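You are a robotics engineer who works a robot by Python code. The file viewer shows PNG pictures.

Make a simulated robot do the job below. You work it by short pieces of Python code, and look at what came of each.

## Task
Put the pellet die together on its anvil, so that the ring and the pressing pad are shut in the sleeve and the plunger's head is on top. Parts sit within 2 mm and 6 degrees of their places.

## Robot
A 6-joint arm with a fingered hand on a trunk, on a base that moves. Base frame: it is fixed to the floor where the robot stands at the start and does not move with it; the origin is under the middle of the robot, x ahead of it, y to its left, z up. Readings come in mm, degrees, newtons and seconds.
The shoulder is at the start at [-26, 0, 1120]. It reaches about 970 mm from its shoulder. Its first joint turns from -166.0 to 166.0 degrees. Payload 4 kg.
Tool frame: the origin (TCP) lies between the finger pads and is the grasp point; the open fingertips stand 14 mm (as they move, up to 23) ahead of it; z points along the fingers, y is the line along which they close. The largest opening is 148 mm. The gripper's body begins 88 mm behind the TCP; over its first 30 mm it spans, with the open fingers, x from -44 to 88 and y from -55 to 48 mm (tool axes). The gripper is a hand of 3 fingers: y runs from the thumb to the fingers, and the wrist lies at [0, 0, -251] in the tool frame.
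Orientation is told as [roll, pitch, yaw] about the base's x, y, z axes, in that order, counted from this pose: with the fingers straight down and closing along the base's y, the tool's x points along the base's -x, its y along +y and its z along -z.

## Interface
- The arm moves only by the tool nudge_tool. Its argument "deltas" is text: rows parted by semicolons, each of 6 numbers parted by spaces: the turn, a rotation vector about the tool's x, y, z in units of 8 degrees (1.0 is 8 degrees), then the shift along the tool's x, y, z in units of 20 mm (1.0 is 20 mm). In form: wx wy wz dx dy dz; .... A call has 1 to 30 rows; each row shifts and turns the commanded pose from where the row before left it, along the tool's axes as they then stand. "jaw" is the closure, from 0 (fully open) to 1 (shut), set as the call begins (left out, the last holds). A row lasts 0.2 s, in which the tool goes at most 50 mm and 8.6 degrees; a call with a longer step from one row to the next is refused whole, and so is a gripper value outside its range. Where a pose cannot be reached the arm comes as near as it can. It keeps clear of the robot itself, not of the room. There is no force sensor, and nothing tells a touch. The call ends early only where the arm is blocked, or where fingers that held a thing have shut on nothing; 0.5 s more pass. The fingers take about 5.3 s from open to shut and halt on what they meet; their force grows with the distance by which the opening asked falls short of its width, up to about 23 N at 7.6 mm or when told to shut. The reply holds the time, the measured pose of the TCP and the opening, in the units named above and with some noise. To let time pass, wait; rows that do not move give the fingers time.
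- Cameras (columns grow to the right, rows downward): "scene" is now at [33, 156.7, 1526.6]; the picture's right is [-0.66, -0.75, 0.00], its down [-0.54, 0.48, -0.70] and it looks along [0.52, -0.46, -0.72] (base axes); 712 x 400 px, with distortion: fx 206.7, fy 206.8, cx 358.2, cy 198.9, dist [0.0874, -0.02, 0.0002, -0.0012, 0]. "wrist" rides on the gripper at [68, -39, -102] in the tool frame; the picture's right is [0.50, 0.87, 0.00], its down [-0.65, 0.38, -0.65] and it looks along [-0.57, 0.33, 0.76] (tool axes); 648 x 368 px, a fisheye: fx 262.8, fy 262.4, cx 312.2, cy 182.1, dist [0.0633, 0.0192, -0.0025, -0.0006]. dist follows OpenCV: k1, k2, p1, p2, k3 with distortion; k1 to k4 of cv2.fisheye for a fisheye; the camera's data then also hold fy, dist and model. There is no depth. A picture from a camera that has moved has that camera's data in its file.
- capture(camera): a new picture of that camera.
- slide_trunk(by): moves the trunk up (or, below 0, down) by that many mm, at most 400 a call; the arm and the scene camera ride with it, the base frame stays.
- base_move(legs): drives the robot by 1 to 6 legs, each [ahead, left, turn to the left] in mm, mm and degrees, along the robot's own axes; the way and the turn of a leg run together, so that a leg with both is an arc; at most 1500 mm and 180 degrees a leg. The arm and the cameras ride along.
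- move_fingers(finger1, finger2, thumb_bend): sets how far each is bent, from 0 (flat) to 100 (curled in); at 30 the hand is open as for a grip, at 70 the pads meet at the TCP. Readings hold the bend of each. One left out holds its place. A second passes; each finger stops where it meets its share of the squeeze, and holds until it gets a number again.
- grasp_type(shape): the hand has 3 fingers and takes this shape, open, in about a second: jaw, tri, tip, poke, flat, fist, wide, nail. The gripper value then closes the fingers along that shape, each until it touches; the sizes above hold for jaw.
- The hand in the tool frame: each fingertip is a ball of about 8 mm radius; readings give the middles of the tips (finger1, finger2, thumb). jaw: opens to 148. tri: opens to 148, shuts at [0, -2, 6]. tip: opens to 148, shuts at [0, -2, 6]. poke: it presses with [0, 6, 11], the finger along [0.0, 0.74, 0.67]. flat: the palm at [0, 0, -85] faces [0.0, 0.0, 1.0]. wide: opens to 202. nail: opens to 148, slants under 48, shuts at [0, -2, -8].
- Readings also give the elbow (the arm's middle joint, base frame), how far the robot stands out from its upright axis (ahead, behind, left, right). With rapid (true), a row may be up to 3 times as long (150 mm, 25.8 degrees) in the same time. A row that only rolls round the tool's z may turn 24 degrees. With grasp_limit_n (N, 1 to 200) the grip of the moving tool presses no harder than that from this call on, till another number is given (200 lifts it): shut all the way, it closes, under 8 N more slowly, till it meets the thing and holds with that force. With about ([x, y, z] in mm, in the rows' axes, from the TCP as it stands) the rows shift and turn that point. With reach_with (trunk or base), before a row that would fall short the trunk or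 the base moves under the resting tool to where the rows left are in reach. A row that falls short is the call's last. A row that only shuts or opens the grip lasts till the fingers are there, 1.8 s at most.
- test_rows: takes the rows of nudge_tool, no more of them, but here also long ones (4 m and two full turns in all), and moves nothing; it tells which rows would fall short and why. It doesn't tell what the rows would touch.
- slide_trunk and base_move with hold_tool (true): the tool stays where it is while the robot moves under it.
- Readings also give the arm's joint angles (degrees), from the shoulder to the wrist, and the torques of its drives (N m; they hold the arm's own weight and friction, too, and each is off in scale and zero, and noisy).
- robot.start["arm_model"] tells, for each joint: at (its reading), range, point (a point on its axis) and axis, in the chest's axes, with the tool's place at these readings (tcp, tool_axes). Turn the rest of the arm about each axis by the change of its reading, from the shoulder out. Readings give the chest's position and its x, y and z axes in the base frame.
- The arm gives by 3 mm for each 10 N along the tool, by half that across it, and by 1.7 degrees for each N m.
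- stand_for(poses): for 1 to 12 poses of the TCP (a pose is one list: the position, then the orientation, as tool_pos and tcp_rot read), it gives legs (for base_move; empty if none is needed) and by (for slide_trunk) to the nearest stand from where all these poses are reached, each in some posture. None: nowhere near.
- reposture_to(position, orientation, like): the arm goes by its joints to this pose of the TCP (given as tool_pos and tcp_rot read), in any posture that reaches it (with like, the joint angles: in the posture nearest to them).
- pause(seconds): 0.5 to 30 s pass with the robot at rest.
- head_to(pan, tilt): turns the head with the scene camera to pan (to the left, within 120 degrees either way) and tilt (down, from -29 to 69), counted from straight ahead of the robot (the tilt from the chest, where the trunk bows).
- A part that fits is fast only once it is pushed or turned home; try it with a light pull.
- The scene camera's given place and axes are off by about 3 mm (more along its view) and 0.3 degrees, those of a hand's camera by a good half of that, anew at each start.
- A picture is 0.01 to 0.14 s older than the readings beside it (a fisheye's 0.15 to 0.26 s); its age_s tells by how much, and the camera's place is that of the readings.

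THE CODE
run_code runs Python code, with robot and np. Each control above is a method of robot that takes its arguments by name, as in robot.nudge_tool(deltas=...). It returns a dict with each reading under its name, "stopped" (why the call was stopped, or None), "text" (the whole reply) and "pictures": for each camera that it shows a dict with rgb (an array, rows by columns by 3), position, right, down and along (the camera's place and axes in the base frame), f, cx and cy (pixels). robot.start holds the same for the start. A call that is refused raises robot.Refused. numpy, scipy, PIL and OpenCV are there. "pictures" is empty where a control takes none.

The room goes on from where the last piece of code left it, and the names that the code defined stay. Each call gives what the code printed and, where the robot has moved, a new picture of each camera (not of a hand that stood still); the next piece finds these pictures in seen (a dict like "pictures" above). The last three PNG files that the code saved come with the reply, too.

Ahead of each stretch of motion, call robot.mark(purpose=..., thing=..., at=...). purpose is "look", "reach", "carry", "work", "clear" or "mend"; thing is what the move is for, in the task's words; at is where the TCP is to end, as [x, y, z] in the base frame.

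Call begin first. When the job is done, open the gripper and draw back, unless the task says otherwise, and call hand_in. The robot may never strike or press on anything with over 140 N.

Request:
begin()

```text
The code runs in /workdir/runs/start0.
time: 0.0
tool_pos: [177.9, -295.5, 1155.3]
tcp_rot: [0.0, 0.0, 0.1]
width: 147.8
shape: jaw
bend: [30.0, 30.0, 30.0]
fingertips: [[71.0, 40.6, 6.6], [-70.8, 40.9, 6.0], [-0.5, -82.3, 6.3]]
joint angles: [61.2, -6.3, 0.0, 113.5, 7.4, 69.1, -153.6]
joint torques: [1.29, -8.79, 0.07, -11.05, -0.11, 0.01, -0.03]
elbow: [25.0, 2.2, 1491.2]
trunk travel left (down, up): [-270.0, 47.0]
robot x, y, heading: [-1.1, -1.6, -0.1]
stands out: [261.0, 281.0, 359.0, 387.0]
chest position: [-55.7, -0.1, 1123.8]
chest axes: [[0.9906, 0.0, -0.1371], [0.0, 1.0, 0.0], [0.1371, 0.0, 0.9906]]
head pan, tilt: [-41.4, 45.9]
at 0 s; pictures: scene, wrist
```

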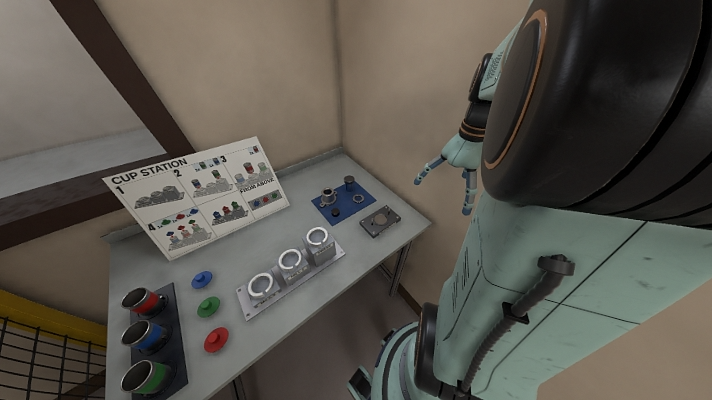

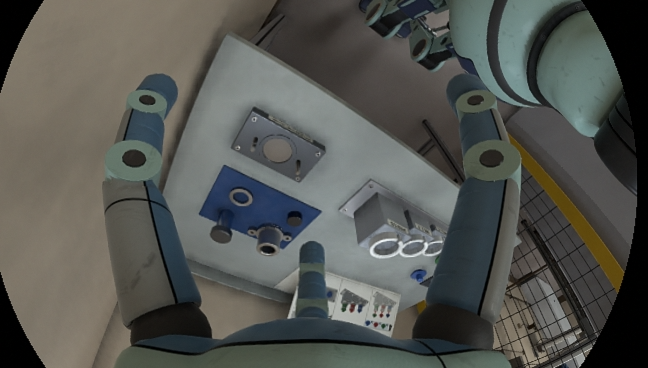

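```python
from PIL import Image
import cv2
s=robot.start
for k,v in s.items():
    if k not in('pictures','text'): print(k,v)
P0=s['pictures']
for c in P0:
    print(c,{k:(v if k!='rgb' else v.shape) for k,v in P0[c].items()})
def crop(p,box,sc,name):
    im=Image.fromarray(p['rgb'] if isinstance(p,dict) else p).crop(box)
    im=im.resize((int(im.width*sc),int(im.height*sc)),Image.BICUBIC); im.save(name)
crop(P0['scene'],(295,160,425,250),9,'a.png')
crop(P0['wrist'],(180,90,350,270),6,'b.png')
```

```text
stopped None
time 0.0
tool_pos [177.9, -295.5, 1155.3]
tcp_rot [0.0, 0.0, 0.1]
width 147.8
shape jaw
bend [30.0, 30.0, 30.0]
fingertips [[71.0, 40.6, 6.6], [-70.8, 40.9, 6.0], [-0.5, -82.3, 6.3]]
joint angles [61.2, -6.3, 0.0, 113.5, 7.4, 69.1, -153.6]
joint torques [1.29, -8.79, 0.07, -11.05, -0.11, 0.01, -0.03]
elbow [25.0, 2.2, 1491.2]
trunk travel left (down, up) [-270.0, 47.0]
robot x, y, heading [-1.1, -1.6, -0.1]
stands out [261.0, 281.0, 359.0, 387.0]
chest position [-55.7, -0.1, 1123.8]
chest axes [[0.9906, 0.0, -0.1371], [0.0, 1.0, 0.0], [0.1371, 0.0, 0.9906]]
head pan, tilt [-41.4, 45.9]
arm_model {'at': [61.17, -6.35, 0.0, 113.52, 7.42, 69.14, -153.61], 'range': [[-164.0, 164.0], [-84.0, 118.0], [0.0, 0.0], [2.0, 147.0], [-164.0, 164.0], [-115.0, 115.0], [-172.0, 172.0]], 'point': [[30.0, 0.0, -167.5], [30.0, 0.0, 0.0], [24.0, 10.9, 111.6], [28.3, 3.2, 376.3], [84.6, -99.2, 380.0], [192.9, -295.9, 310.6], [202.6, -295.9, 241.2]], 'axis': [[0.0, 0.0, -1.0], [0.876, 0.4823, 0.0], [0.0, 0.0, 0.0], [0.876, 0.4823, 0.0], [0.4608, -0.8369, -0.2953], [0.8871, 0.4448, 0.1234], [0.1378, -0.0001, -0.9905]], 'slides': [False, False, False, False, False, False, False], 'tcp': [227.5, -295.9, 62.3], 'tool_axes': [[-0.9905, -0.0003, -0.1378], [-0.0003, 1.0, -0.0001], [0.1378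, -0.0001, -0.9905]]}
scene {'position': array([  33. ,  156.7, 1526.6]), 'right': array([-0.6613, -0.7501,  0.    ]), 'down': array([-0.5389,  0.4752, -0.6955]), 'along': array([ 0.5217, -0.46  , -0.7185]), 'f': 206.7, 'cx': 358.2, 'cy': 198.9, 'fy': 206.8, 'dist': array([ 0.0874, -0.02  ,  0.0002, -0.0012,  0.    ]), 'model': 'radial', 'age_s': 0.039, 'rgb': (400, 712, 3)}
wrist {'position': array([ 110.1, -332.9, 1257.3]), 'right': array([-0.5011,  0.8655,  0.0009]), 'down': array([0.6545, 0.3783, 0.6545]), 'along': array([ 0.5661,  0.3286, -0.756 ]), 'f': 262.8, 'cx': 312.2, 'cy': 182.1, 'fy': 262.4, 'dist': array([ 0.0633,  0.0192, -0.0025, -0.0006]), 'model': 'fisheye', 'age_s': 0.188, 'rgb': (368, 648, 3)}
at 0 s; pictures: a.png, b.png
```

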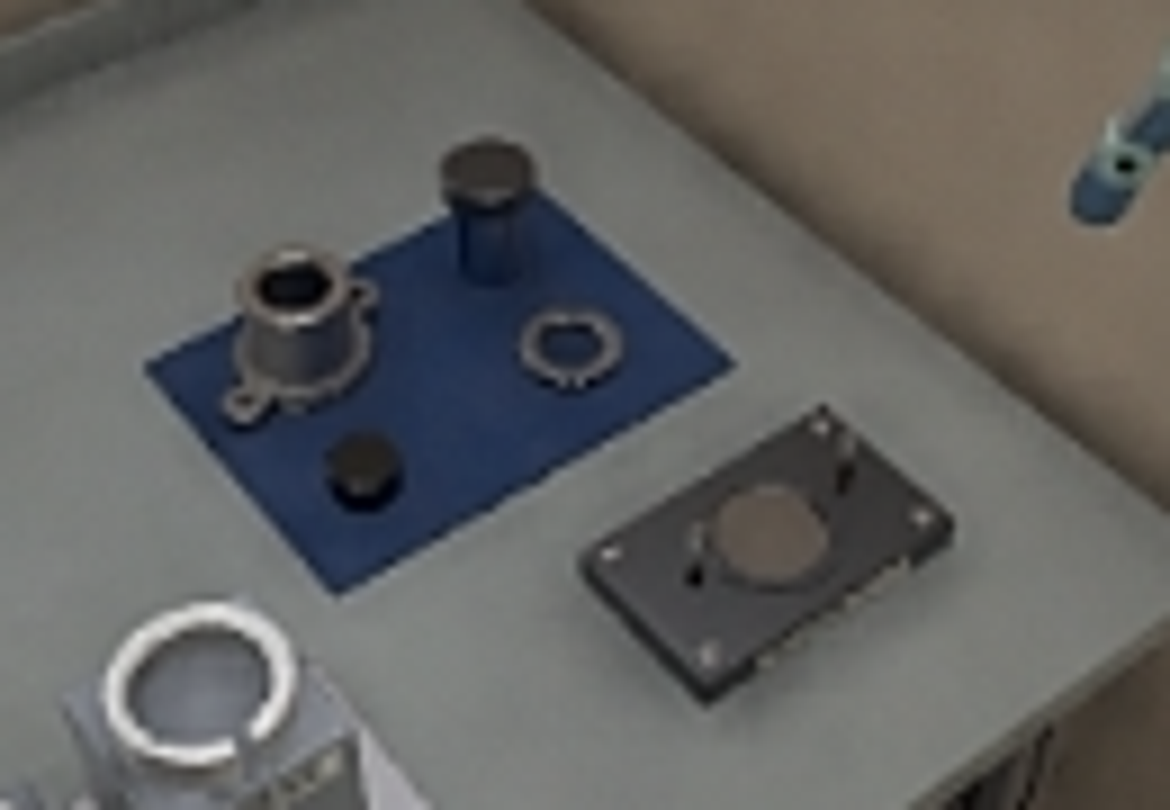

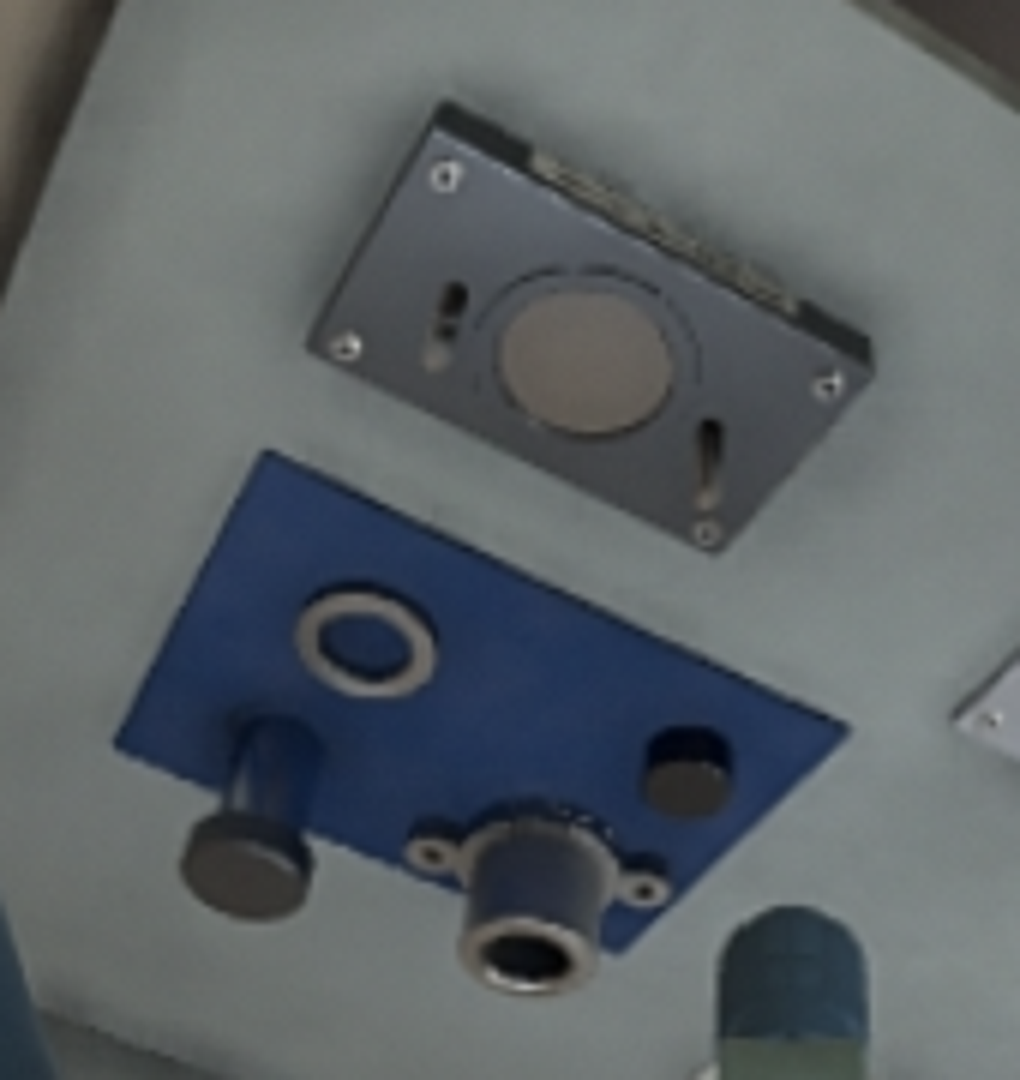

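```python
from scipy.spatial.transform import Rotation as Rot
from scipy.optimize import least_squares
def Kof(p): return np.array([[p['f'],0,p['cx']],[0,p.get('fy',p['f']),p['cy']],[0,0,1.]])
def Rof(p):
    M=np.stack([p['right'],p['down'],p['along']],1).astype(float)
    u,_,vt=np.linalg.svd(M); return u@vt
def ray(p,uv):
    uv=np.array(uv,float).reshape(-1,1,2)
    if p['model']=='fisheye': n=cv2.fisheye.undistortPoints(uv,Kof(p),np.array(p['dist'],float))
    else: n=cv2.undistortPointsIter(uv,Kof(p),np.array(p['dist'],float),None,None,(3,100,1e-9))
    n=n.reshape(-1,2); d=np.c_[n,np.ones(len(n))]@Rof(p).T
    return d/np.linalg.norm(d,axis=1,keepdims=True)
def proj(p,X):
    X=np.array(X,float).reshape(-1,3); c=(X-p['position'])@Rof(p)
    if p['model']=='fisheye':
        r=np.hypot(c[:,0],c[:,1]); th=np.arctan2(r,c[:,2]); k=p['dist']
        td=th*(1+k[0]*th**2+k[1]*th**4+k[2]*th**6+k[3]*th**8); s=td/np.maximum(r,1e-9)
        return np.c_[p['f']*c[:,0]*s+p['cx'],p['fy']*c[:,1]*s+p['cy']]
    return cv2.projectPoints(c,np.zeros(3),np.zeros(3),Kof(p),np.array(p['dist'],float))[0].reshape(-1,2)
def onz(p,uv,z):
    d=ray(p,uv); o=np.array(p['position']); return o+d*((z-o[2])/d[:,2])[:,None]
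def tri(obs):
    A=np.zeros((3,3));b=np.zeros(3);L=[]
    for p,uv in obs:
        d=ray(p,uv)[0];M=np.eye(3)-np.outer(d,d);A+=M;b+=M@p['position'];L.append((M,p['position']))
    X=np.linalg.solve(A,b); return X,[round(float(np.linalg.norm(M@(X-o))),1) for M,o in L]
def un(box,sc,xy): return (box[0]+(xy[0]+.5)/sc-.5, box[1]+(xy[1]+.5)/sc-.5)
np.set_printoptions(precision=1,suppress=True,linewidth=160)
S=lambda x,y:un((295,160),9,(x,y)); W=lambda x,y:un((180,90),6,(x,y))
pts={'anvil':((771,533),(585,360)),'scr1':((921,517),(445,176)),'scr2':((821,427),(345,347)),'scr3':((610,553),(706,532)),'scr4':((708,655),(828,385)),
'mat1':((737,362),(265,452)),'mat2':((338,597),(850,730)),'mat3':((145,368),(618,955)),'ring':((571,345),(366,643)),'pad':((363,460),(686,787)),'plunger':((488,168),(246,876)),'sleeve':((294,284),(528,957)),'lug1':((244,404),(644,889)),'lug2':((360,293),(432,853)),
'pin1b':((694,577),(710,428)),'pin2b':((843,480),(455,293)),'pin1t':((697,530),(706,503)),'pin2t':((850,440),(434,362))}
for k,(a,b) in pts.items(): print(k,*tri([(P0['scene'],S(*a)),(P0['wrist'],W(*b))]))
def avg(cam,n=8):
    L=[robot.capture(camera=cam) for i in range(n)]
    ps=[l['pictures'][cam] for l in L]
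    p=dict(ps[-1]); p['rgbf']=np.mean([q['rgb'].astype(float) for q in ps],0); p['rgb']=p['rgbf'].round().astype(np.uint8)
    for k in('position','right','down','along'): p[k]=np.mean([q[k] for q in ps],0)
    p['L']=[{k:v for k,v in l.items() if k!='pictures'} for l in L]; p['ps']=[q['position'] for q in ps]
    return p
w0=avg('wrist');s0=avg('scene')
print(w0['L'][-1]); print(np.array(w0['ps']))
crop(s0,(295,160,425,250),9,'a.png')
crop(w0,(180,90,350,270),6,'b.png')
```

```text
anvil [ 366.7 -256.7  869.1] [0.8, 0.8]
scr1 [ 331.2 -317.3  865.4] [0.1, 0.1]
scr2 [ 398.1 -322.2  867.1] [0.2, 0.2]
scr3 [ 406.2 -194.5  870.2] [0.2, 0.2]
scr4 [ 338.5 -189.5  869.1] [0.7, 0.7]
mat1 [ 462.4 -332.   853.2] [0.8, 0.8]
mat2 [477.8 -96.  853.5] [0.1, 0.1]
mat3 [ 654.9 -108.1  854.4] [0.4, 0.4]
ring [ 521.1 -272.7  860.5] [0.7, 0.7]
pad [ 519.7 -143.5  872.4] [1.2, 1.2]
plunger [ 594.6 -282.4  922.6] [1.5, 1.5]
sleeve [ 602.3 -168.3  909.8] [1.2, 1.2]
lug1 [ 591.8 -125.7  865.7] [0.4, 0.4]
lug2 [ 612.9 -211.1  868.8] [1.2, 1.2]
pin1b [ 370.6 -212.8  870. ] [1.5, 1.5]
pin2b [ 363.3 -300.5  872.8] [2.1, 2.1]
pin1t [ 370.7 -211.9  904.6] [0.7, 0.7]
pin2t [ 363.8 -299.5  903.7] [0.1, 0.1]
{'stopped': None, 'text': 'taken', 'taken': ''}
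[[ 110.1 -332.9 1257.3]
 [ 110.1 -332.9 1257.3]
 [ 110.1 -332.9 1257.3]
 [ 110.1 -332.9 1257.3]
 [ 110.1 -332.9 1257.3]
 [ 110.1 -332.9 1257.3]
 [ 110.1 -332.9 1257.3]
 [ 110.1 -332.9 1257.3]]
at 0 s; pictures: a.png, b.png
```

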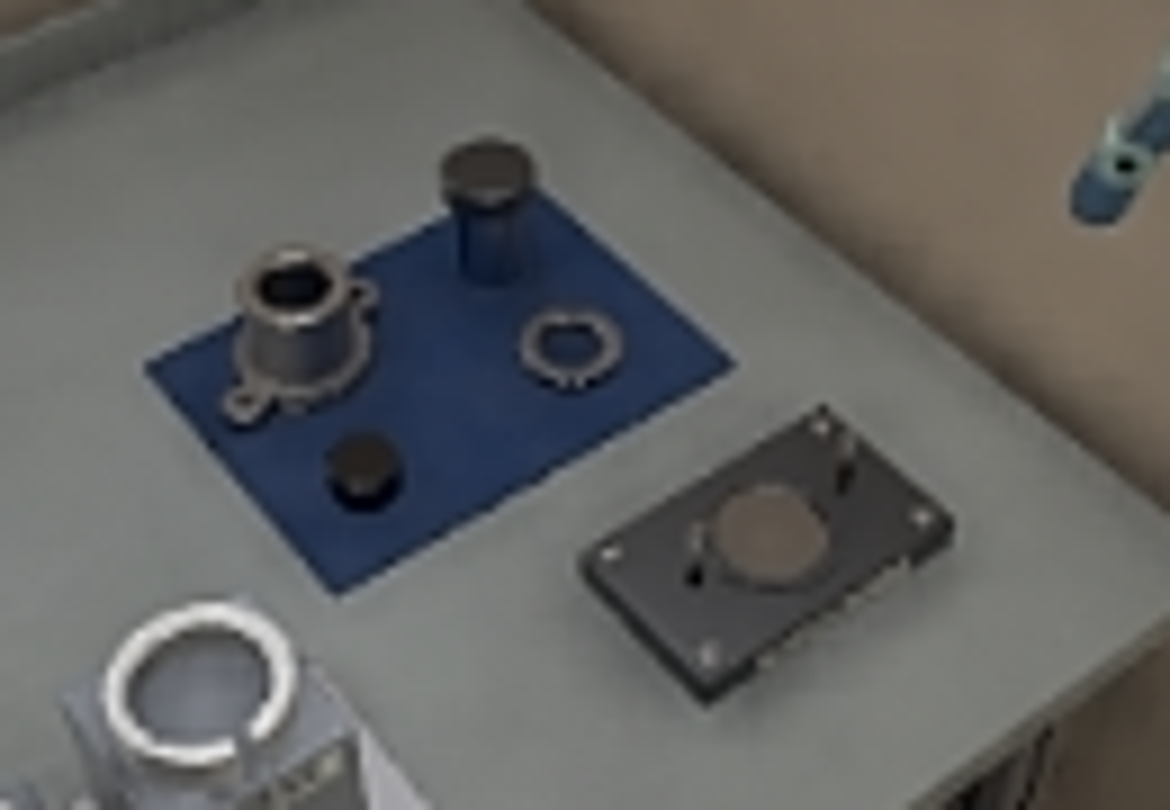

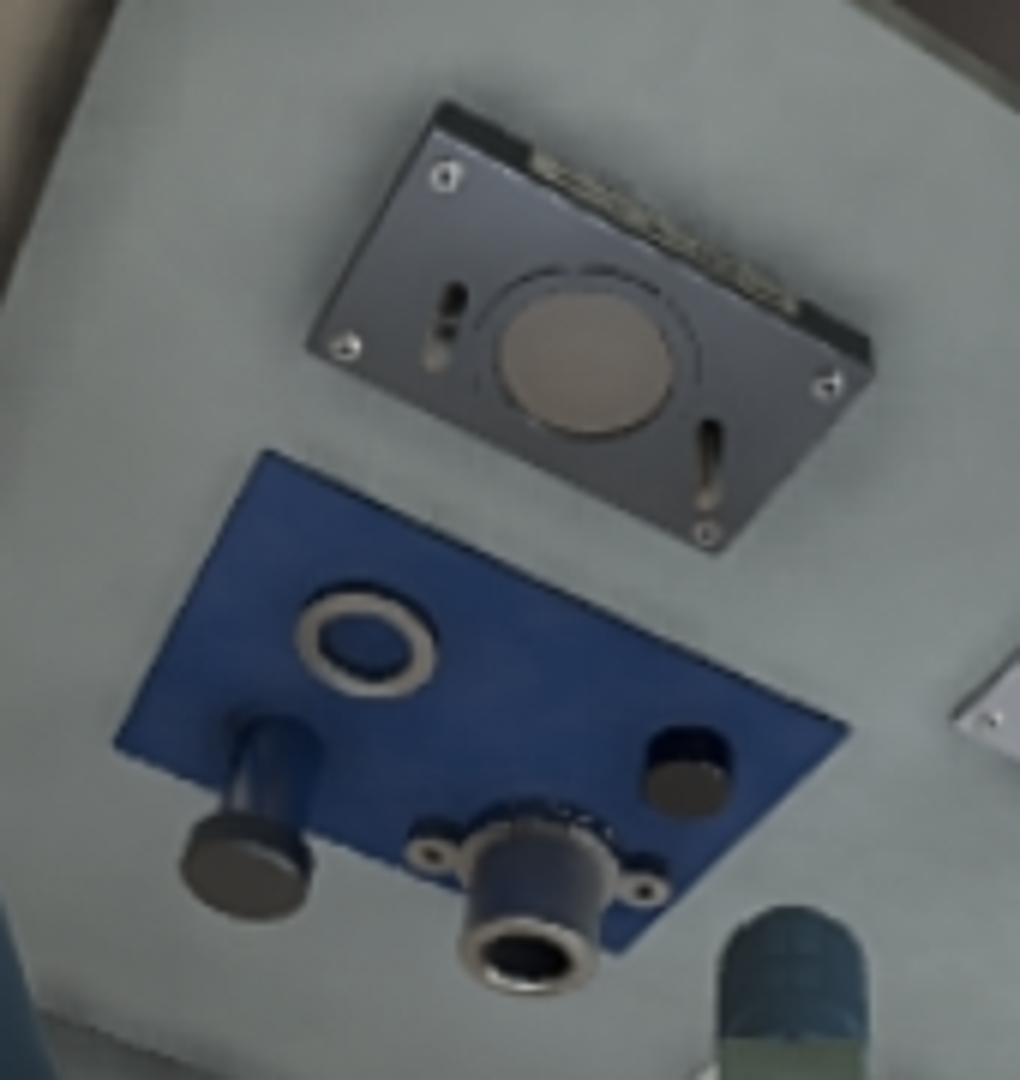

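```python
from PIL import ImageDraw
def rect(p,c,half=45,sc=6,grid=10,gain=1.5,circ=(),axes=None):
    # top view: picture up = +x, picture left = +y
    n=int(2*half*sc); g=(np.arange(n)+.5)/sc-half
    U,V=np.meshgrid(g,g); A=np.eye(3) if axes is None else axes
    X=np.array(c,float)+np.c_[-V.ravel(),-U.ravel(),0*U.ravel()]@A.T
    uv=proj(p,X).reshape(n,n,2).astype(np.float32)
    im=cv2.remap(p.get('rgbf',p['rgb']).astype(np.float32),uv[...,0],uv[...,1],cv2.INTER_CUBIC)
    im=Image.fromarray(np.clip(im*gain,0,255).astype(np.uint8)); d=ImageDraw.Draw(im)
    if grid:
        for a in np.arange(-(half//grid)*grid,half+.1,grid):
            for b in np.arange(-(half//grid)*grid,half+.1,grid):
                x,y=(a+half)*sc,(b+half)*sc; k=5 if a==0 and b==0 else 2
                d.line([x-k,y,x+k,y],fill=(255,255,0)); d.line([x,y-k,x,y+k],fill=(255,255,0))
    for r in circ:
        for t in np.arange(0,360,10):
            x,y=(half+r*np.cos(np.radians(t)))*sc,(half+r*np.sin(np.radians(t)))*sc
            d.ellipse([x-1,y-1,x+1,y+1],fill=(255,0,0))
    return im
def tile(ims,cols,name):
    w=max(i.width for i in ims);h=max(i.height for i in ims);rows=-(-len(ims)//cols)
    T=Image.new('RGB',(w*cols,h*rows))
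    for k,i in enumerate(ims):T.paste(i,((k%cols)*w,(k//cols)*h))
    T.save(name)
E={k:tri([(P0['scene'],S(*a)),(P0['wrist'],W(*b))])[0] for k,(a,b) in pts.items()}
tile([rect(w0,E[k],40,6) for k in('anvil','ring','pad','plunger','sleeve')]+[rect(w0,[594.6,-282.4,854],40,6)],3,'a.png')
crop(w0,(260,105,325,150),16,'b.png')
crop(s0,(0,0,712,400),2,'c.png')
```

```text
at 0 s; pictures: a.png, b.png, c.png
```

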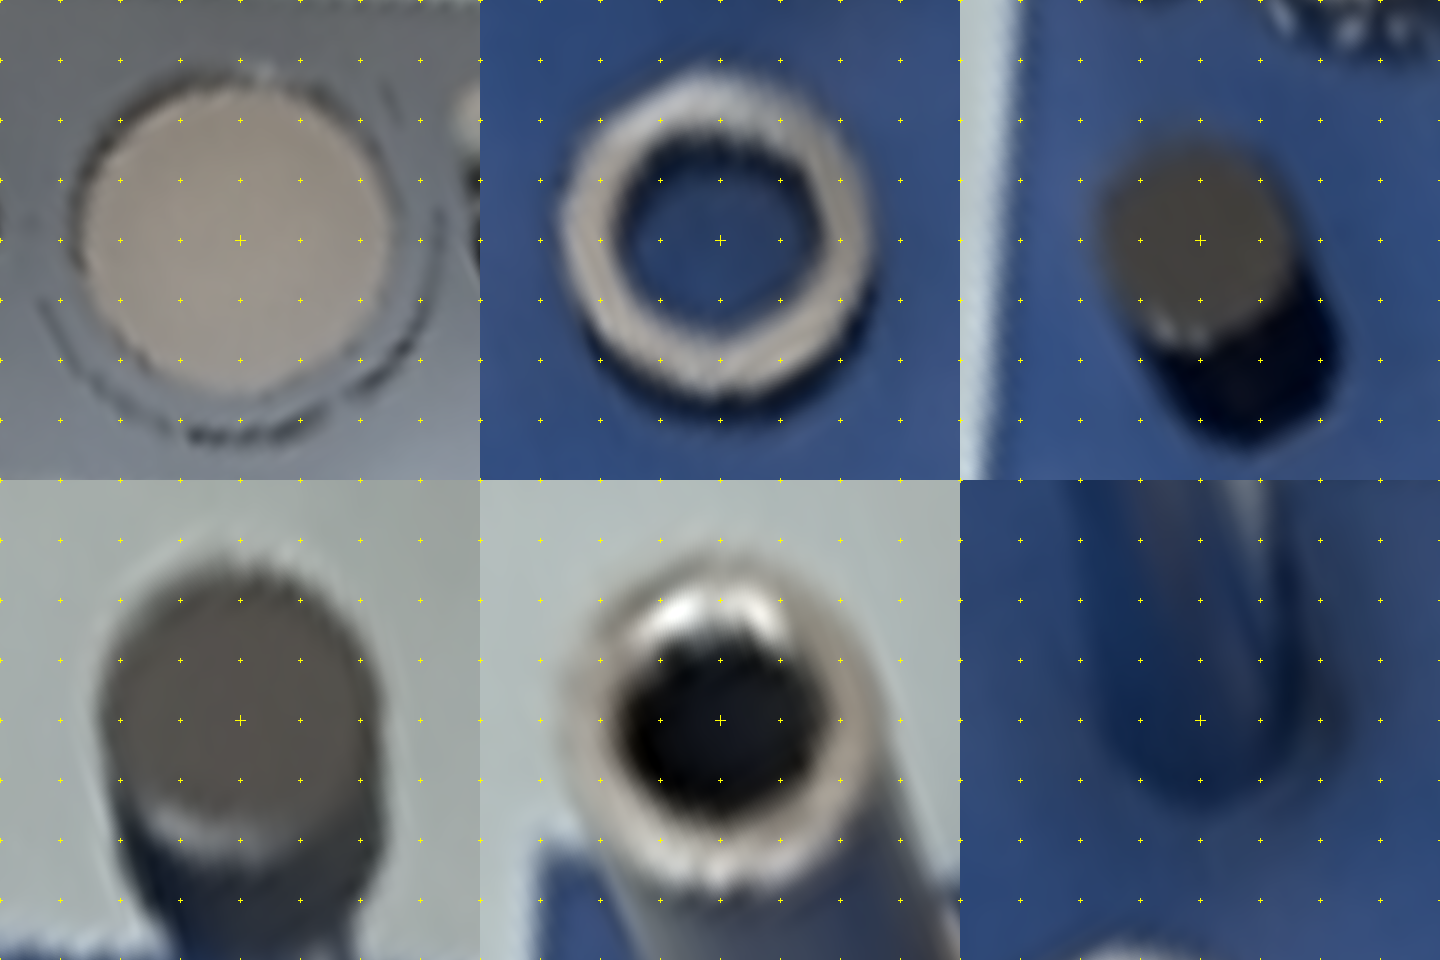

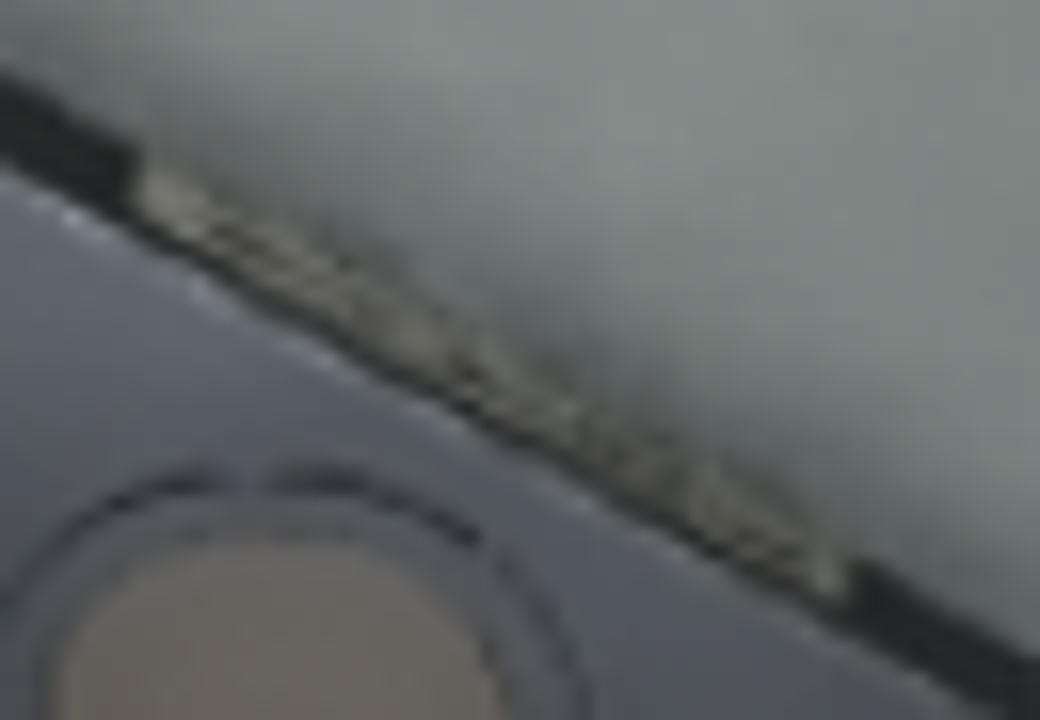

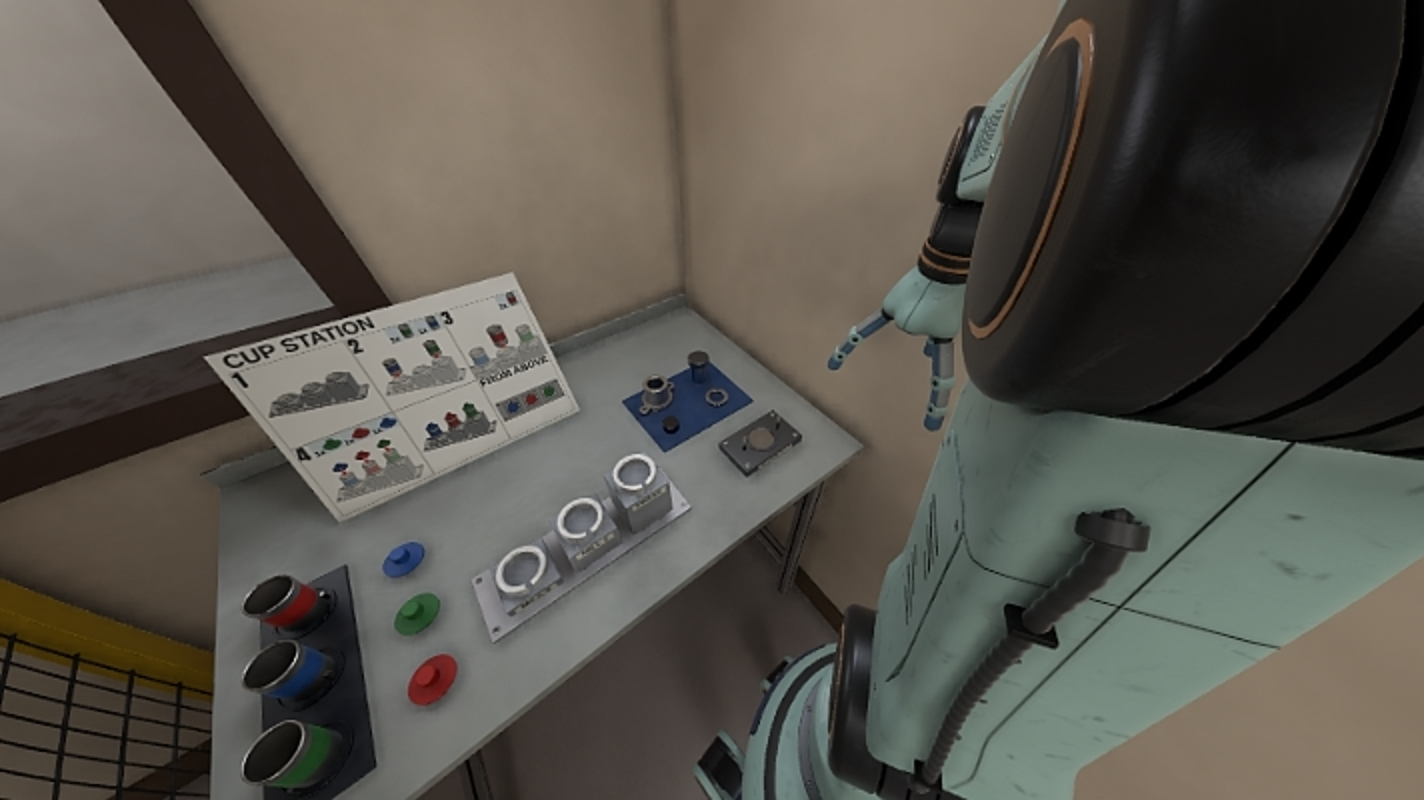

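```python
R0=np.diag([-1.,1,-1])
def Rt(rpy): return Rot.from_euler('xyz',rpy,degrees=True).as_matrix()@R0
def rpy(R): return Rot.from_matrix(R@R0.T).as_euler('xyz',degrees=True)
cmd={'p':np.array(s['tool_pos'],float),'R':Rt(s['tcp_rot'])}
def rows_for(poses,p=None,R=None):
    p=cmd['p'].copy() if p is None else p; R=cmd['R'].copy() if R is None else R; out=[]
    for q,Q in poses:
        d=R.T@(np.array(q)-p)/20; w=np.degrees(Rot.from_matrix(R.T@Q).as_rotvec())/8
        out.append(' '.join('%.5f'%v for v in np.r_[w,d])); p=np.array(q,float);R=Q
    return '; '.join(out)
def path(ctrl,rot=None,step=28,n=None,rot_span=(0,1)):
    # Bezier through control points from the commanded pose, eased in and out
    C=np.vstack([cmd['p']]+[np.array(c,float) for c in ctrl]); t=np.linspace(0,1,400)[:,None]
    from math import comb
    m=len(C)-1; B=sum(comb(m,i)*t**i*(1-t)**(m-i)*C[i] for i in range(m+1))
    L=np.r_[0,np.cumsum(np.linalg.norm(np.diff(B,axis=0),axis=1))]+1e-9*t[:,0]
    R1=cmd['R'] if rot is None else (Rt(rot) if np.ndim(rot)==1 else rot); w=Rot.from_matrix(cmd['R'].T@R1).as_rotvec()
    if n is None: n=int(max(2,np.ceil(L[-1]*1.35/step),np.ceil(np.degrees(np.linalg.norm(w))*1.35/6/(rot_span[1]-rot_span[0]))))
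    out=[]
    for i in range(1,n+1):
        u=i/n; u=0.35*u+0.65*(3*u*u-2*u**3); v=np.clip((u-rot_span[0])/(rot_span[1]-rot_span[0]),0,1)
        out.append((np.array([np.interp(u*L[-1],L,B[:,k]) for k in range(3)]),cmd['R']@Rot.from_rotvec(w*v).as_matrix()))
    return out
LOG=[]
def show(r):
    for k in('stopped','time','tool_pos','tcp_rot','width','bend','fingertips','joint angles','joint torques','chest position','robot x, y, heading'): print(' ',k,r.get(k))
def run(poses,**kw):
    r=robot.nudge_tool(deltas=rows_for(poses),**kw)
    cmd['p'],cmd['R']=np.array(poses[-1][0],float),poses[-1][1]
    r['cmd']=(cmd['p'].copy(),cmd['R'].copy()); LOG.append(r); print('cmd',cmd['p'],rpy(cmd['R'])); show(r); return r
print('table edge',onz(P0['wrist'],[(228,33),(163,190),(460,185)],851),onz(P0['scene'],[(432,223),(344,153)],851))
print('cup nest',tri([(P0['scene'],(317,235.5)),(P0['wrist'],(385,247))]))
Q=Rt([0,0,25.5])
tp=[([367,-275,1030],Q),([521,-273,930],Q),([521,-273,876],Q),([367,-257,930],Q),([367,-257,890],Q),([520,-143,880],Q),([602,-168,980],Rt([0,0,20])),([602,-168,910],Rt([0,0,44])),([595,-282,1030],Q),([595,-282,930],Q),([367,-257,1020],Q)]
print(robot.test_rows(deltas=rows_for(tp))['text'])
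```

```text
table edge [[ 223.3 -411.2  851. ]
 [ 607.1 -441.6  851. ]
 [ 254.8  137.1  851. ]] [[ 224.1 -410.3  851. ]
 [ 853.5 -457.7  851. ]]
cup nest (array([405.6,   4.3, 963.8]), [0.6, 0.6])
every row is in reach
fingertips at the last pose, as now bent (base frame): [[286.0, -251.0, 1014.0], [414.0, -190.0, 1014.0], [403.0, -332.0, 1014.0]]
at 0 s; pictures: scene, wrist
```

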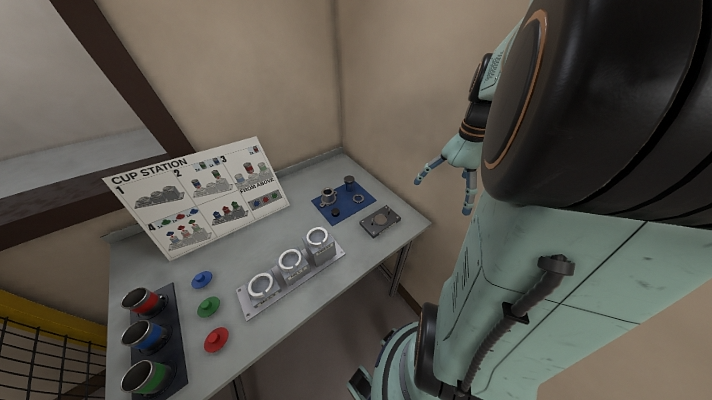

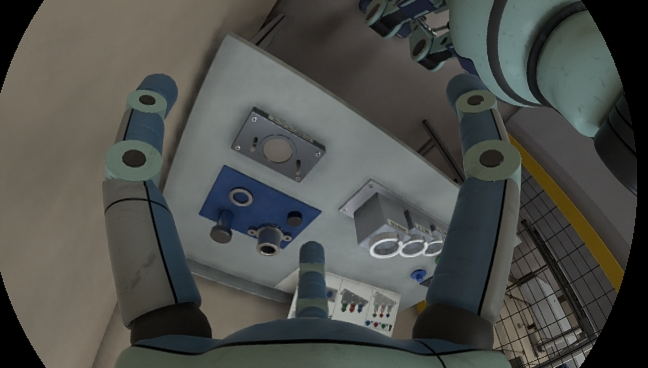

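```python
robot.mark(purpose='reach',thing='ring',at=[521,-273,876])
r=run(path([[360,-282,1005]],[0,0,22],step=32),jaw=0.42)
w1=avg('wrist'); w1['r']=r; s1=avg('scene')
crop(w1,(0,0,648,368),2.5,'a.png')
print(w1['position'],s1['position'])
```

```text
cmd [ 360. -282. 1005.] [ 0.  0. 22.]
  stopped None
  time 2.5
  tool_pos [362.1, -284.3, 1005.3]
  tcp_rot [0.2, 0.1, 22.1]
  width 86.5
  bend [47.0, 47.0, 47.0]
  fingertips [[43.8, 24.3, 6.0], [-44.4, 25.0, 5.7], [0.2, -51.3, 5.6]]
  joint angles [37.8, 18.1, 0.0, 105.0, 6.2, 51.0, -153.4]
  joint torques [1.71, -18.53, -0.05, -9.49, -0.06, -0.05, -0.11]
  chest position [-55.6, -0.2, 1123.8]
  robot x, y, heading [-1.1, -1.6, -0.1]
[ 313.  -342.9 1106.3] [  33.2  156.5 1526.6]
at 2 s; pictures: scene, wrist, a.png
```

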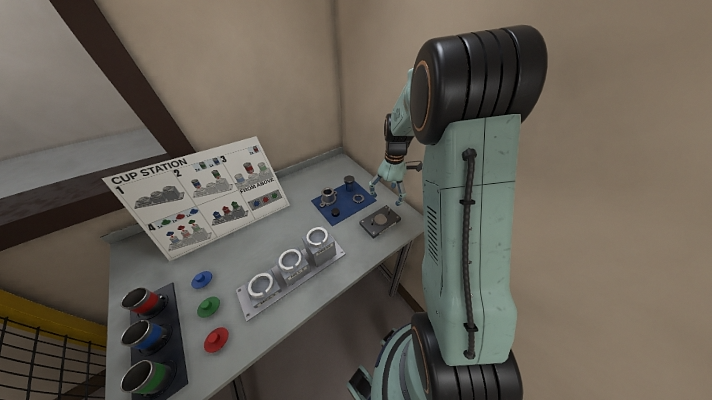

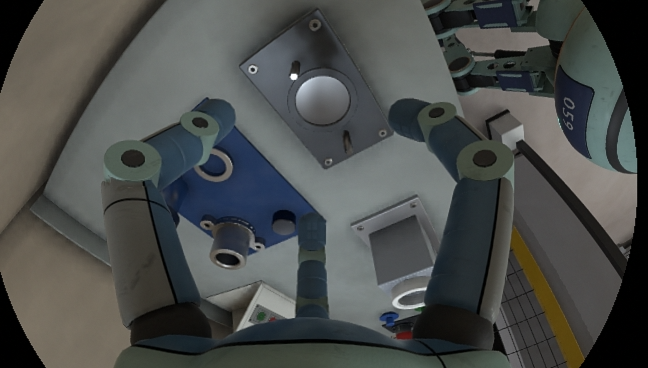

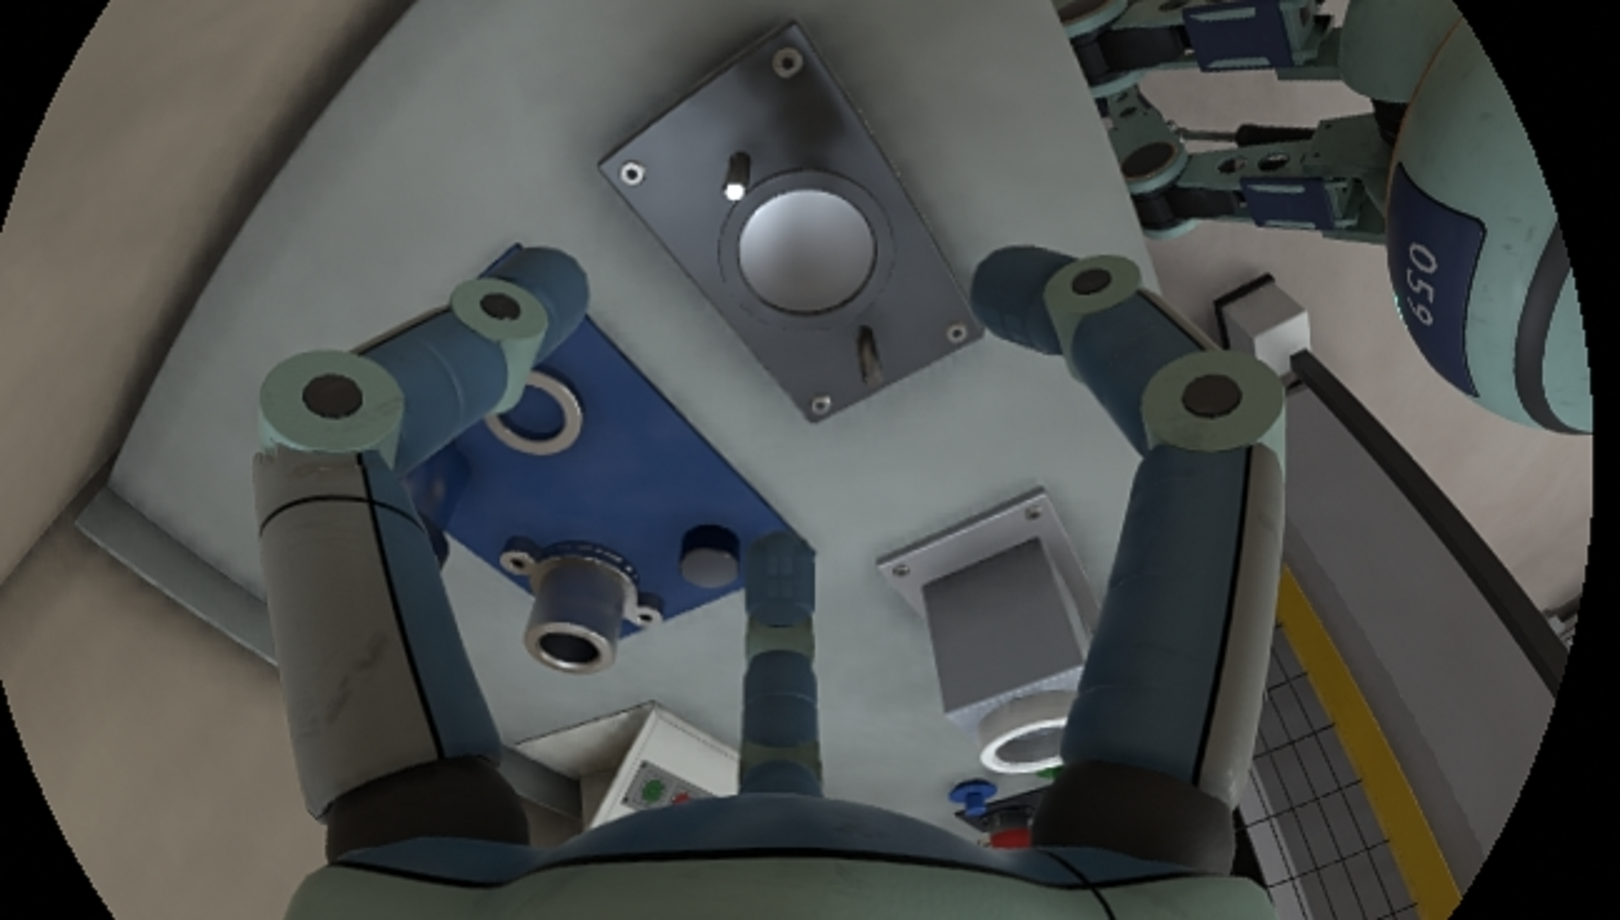

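```python
np.set_printoptions(precision=2,suppress=True,linewidth=160)
w0['r']=s
for w in(w0,w1):
    R=Rt(w['r']['tcp_rot']); print(R.T@(w['position']-w['r']['tool_pos'])); print((R.T@Rof(w)).T.round(4).tolist())
print(r['text'])
print(seen['wrist']['position'], r['pictures'].keys())
print(robot.test_rows(deltas='0 0 0 0 0 0')['text'])
crop(w1,(230,0,400,175),7,'a.png')
crop(w1,(180,135,330,280),8,'b.png')
rect(w1,E['anvil'],80,7).save('c.png')
```

```text
[  67.87  -37.28 -102.  ]
[[0.4996, 0.8663, -0.0009], [-0.6552, 0.3772, -0.6546], [-0.5667, 0.3276, 0.756]]
[  67.72  -35.47 -101.01]
[[0.498, 0.8672, -0.0002], [-0.6563, 0.3768, -0.6537], [-0.5668, 0.3257, 0.7567]]
time: 2.5
tool_pos: [362.1, -284.3, 1005.3]
tcp_rot: [0.2, 0.1, 22.1]
width: 86.5
shape: jaw
bend: [47.0, 47.0, 47.0]
fingertips: [[43.8, 24.3, 6.0], [-44.4, 25.0, 5.7], [0.2, -51.3, 5.6]]
joint angles: [37.8, 18.1, 0.0, 105.0, 6.2, 51.0, -153.4]
joint torques: [1.71, -18.53, -0.05, -9.49, -0.06, -0.05, -0.11]
elbow: [142.3, -93.7, 1444.3]
joints allow a turn about the tool's z of: [320.0, -20.0]
trunk travel left (down, up): [-270.0, 47.0]
robot x, y, heading: [-1.1, -1.6, -0.1]
stands out: [422.0, 281.0, 359.0, 371.0]
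chest position: [-55.6, -0.2, 1123.8]
chest axes: [[0.9905, 0.0, -0.1372], [0.0, 1.0, 0.0001], [0.1372, -0.0001, 0.9905]]
head pan, tilt: [-41.4, 45.9]
[ 313.  -342.9 1106.3] dict_keys([])
every row is in reach
fingertips at the last pose, as now bent (base frame): [[310.0, -276.0, 999.0], [392.0, -243.0, 999.0], [380.0, -330.0, 999.0]]
at 2 s; pictures: scene, wrist, a.png, b.png, c.png
```

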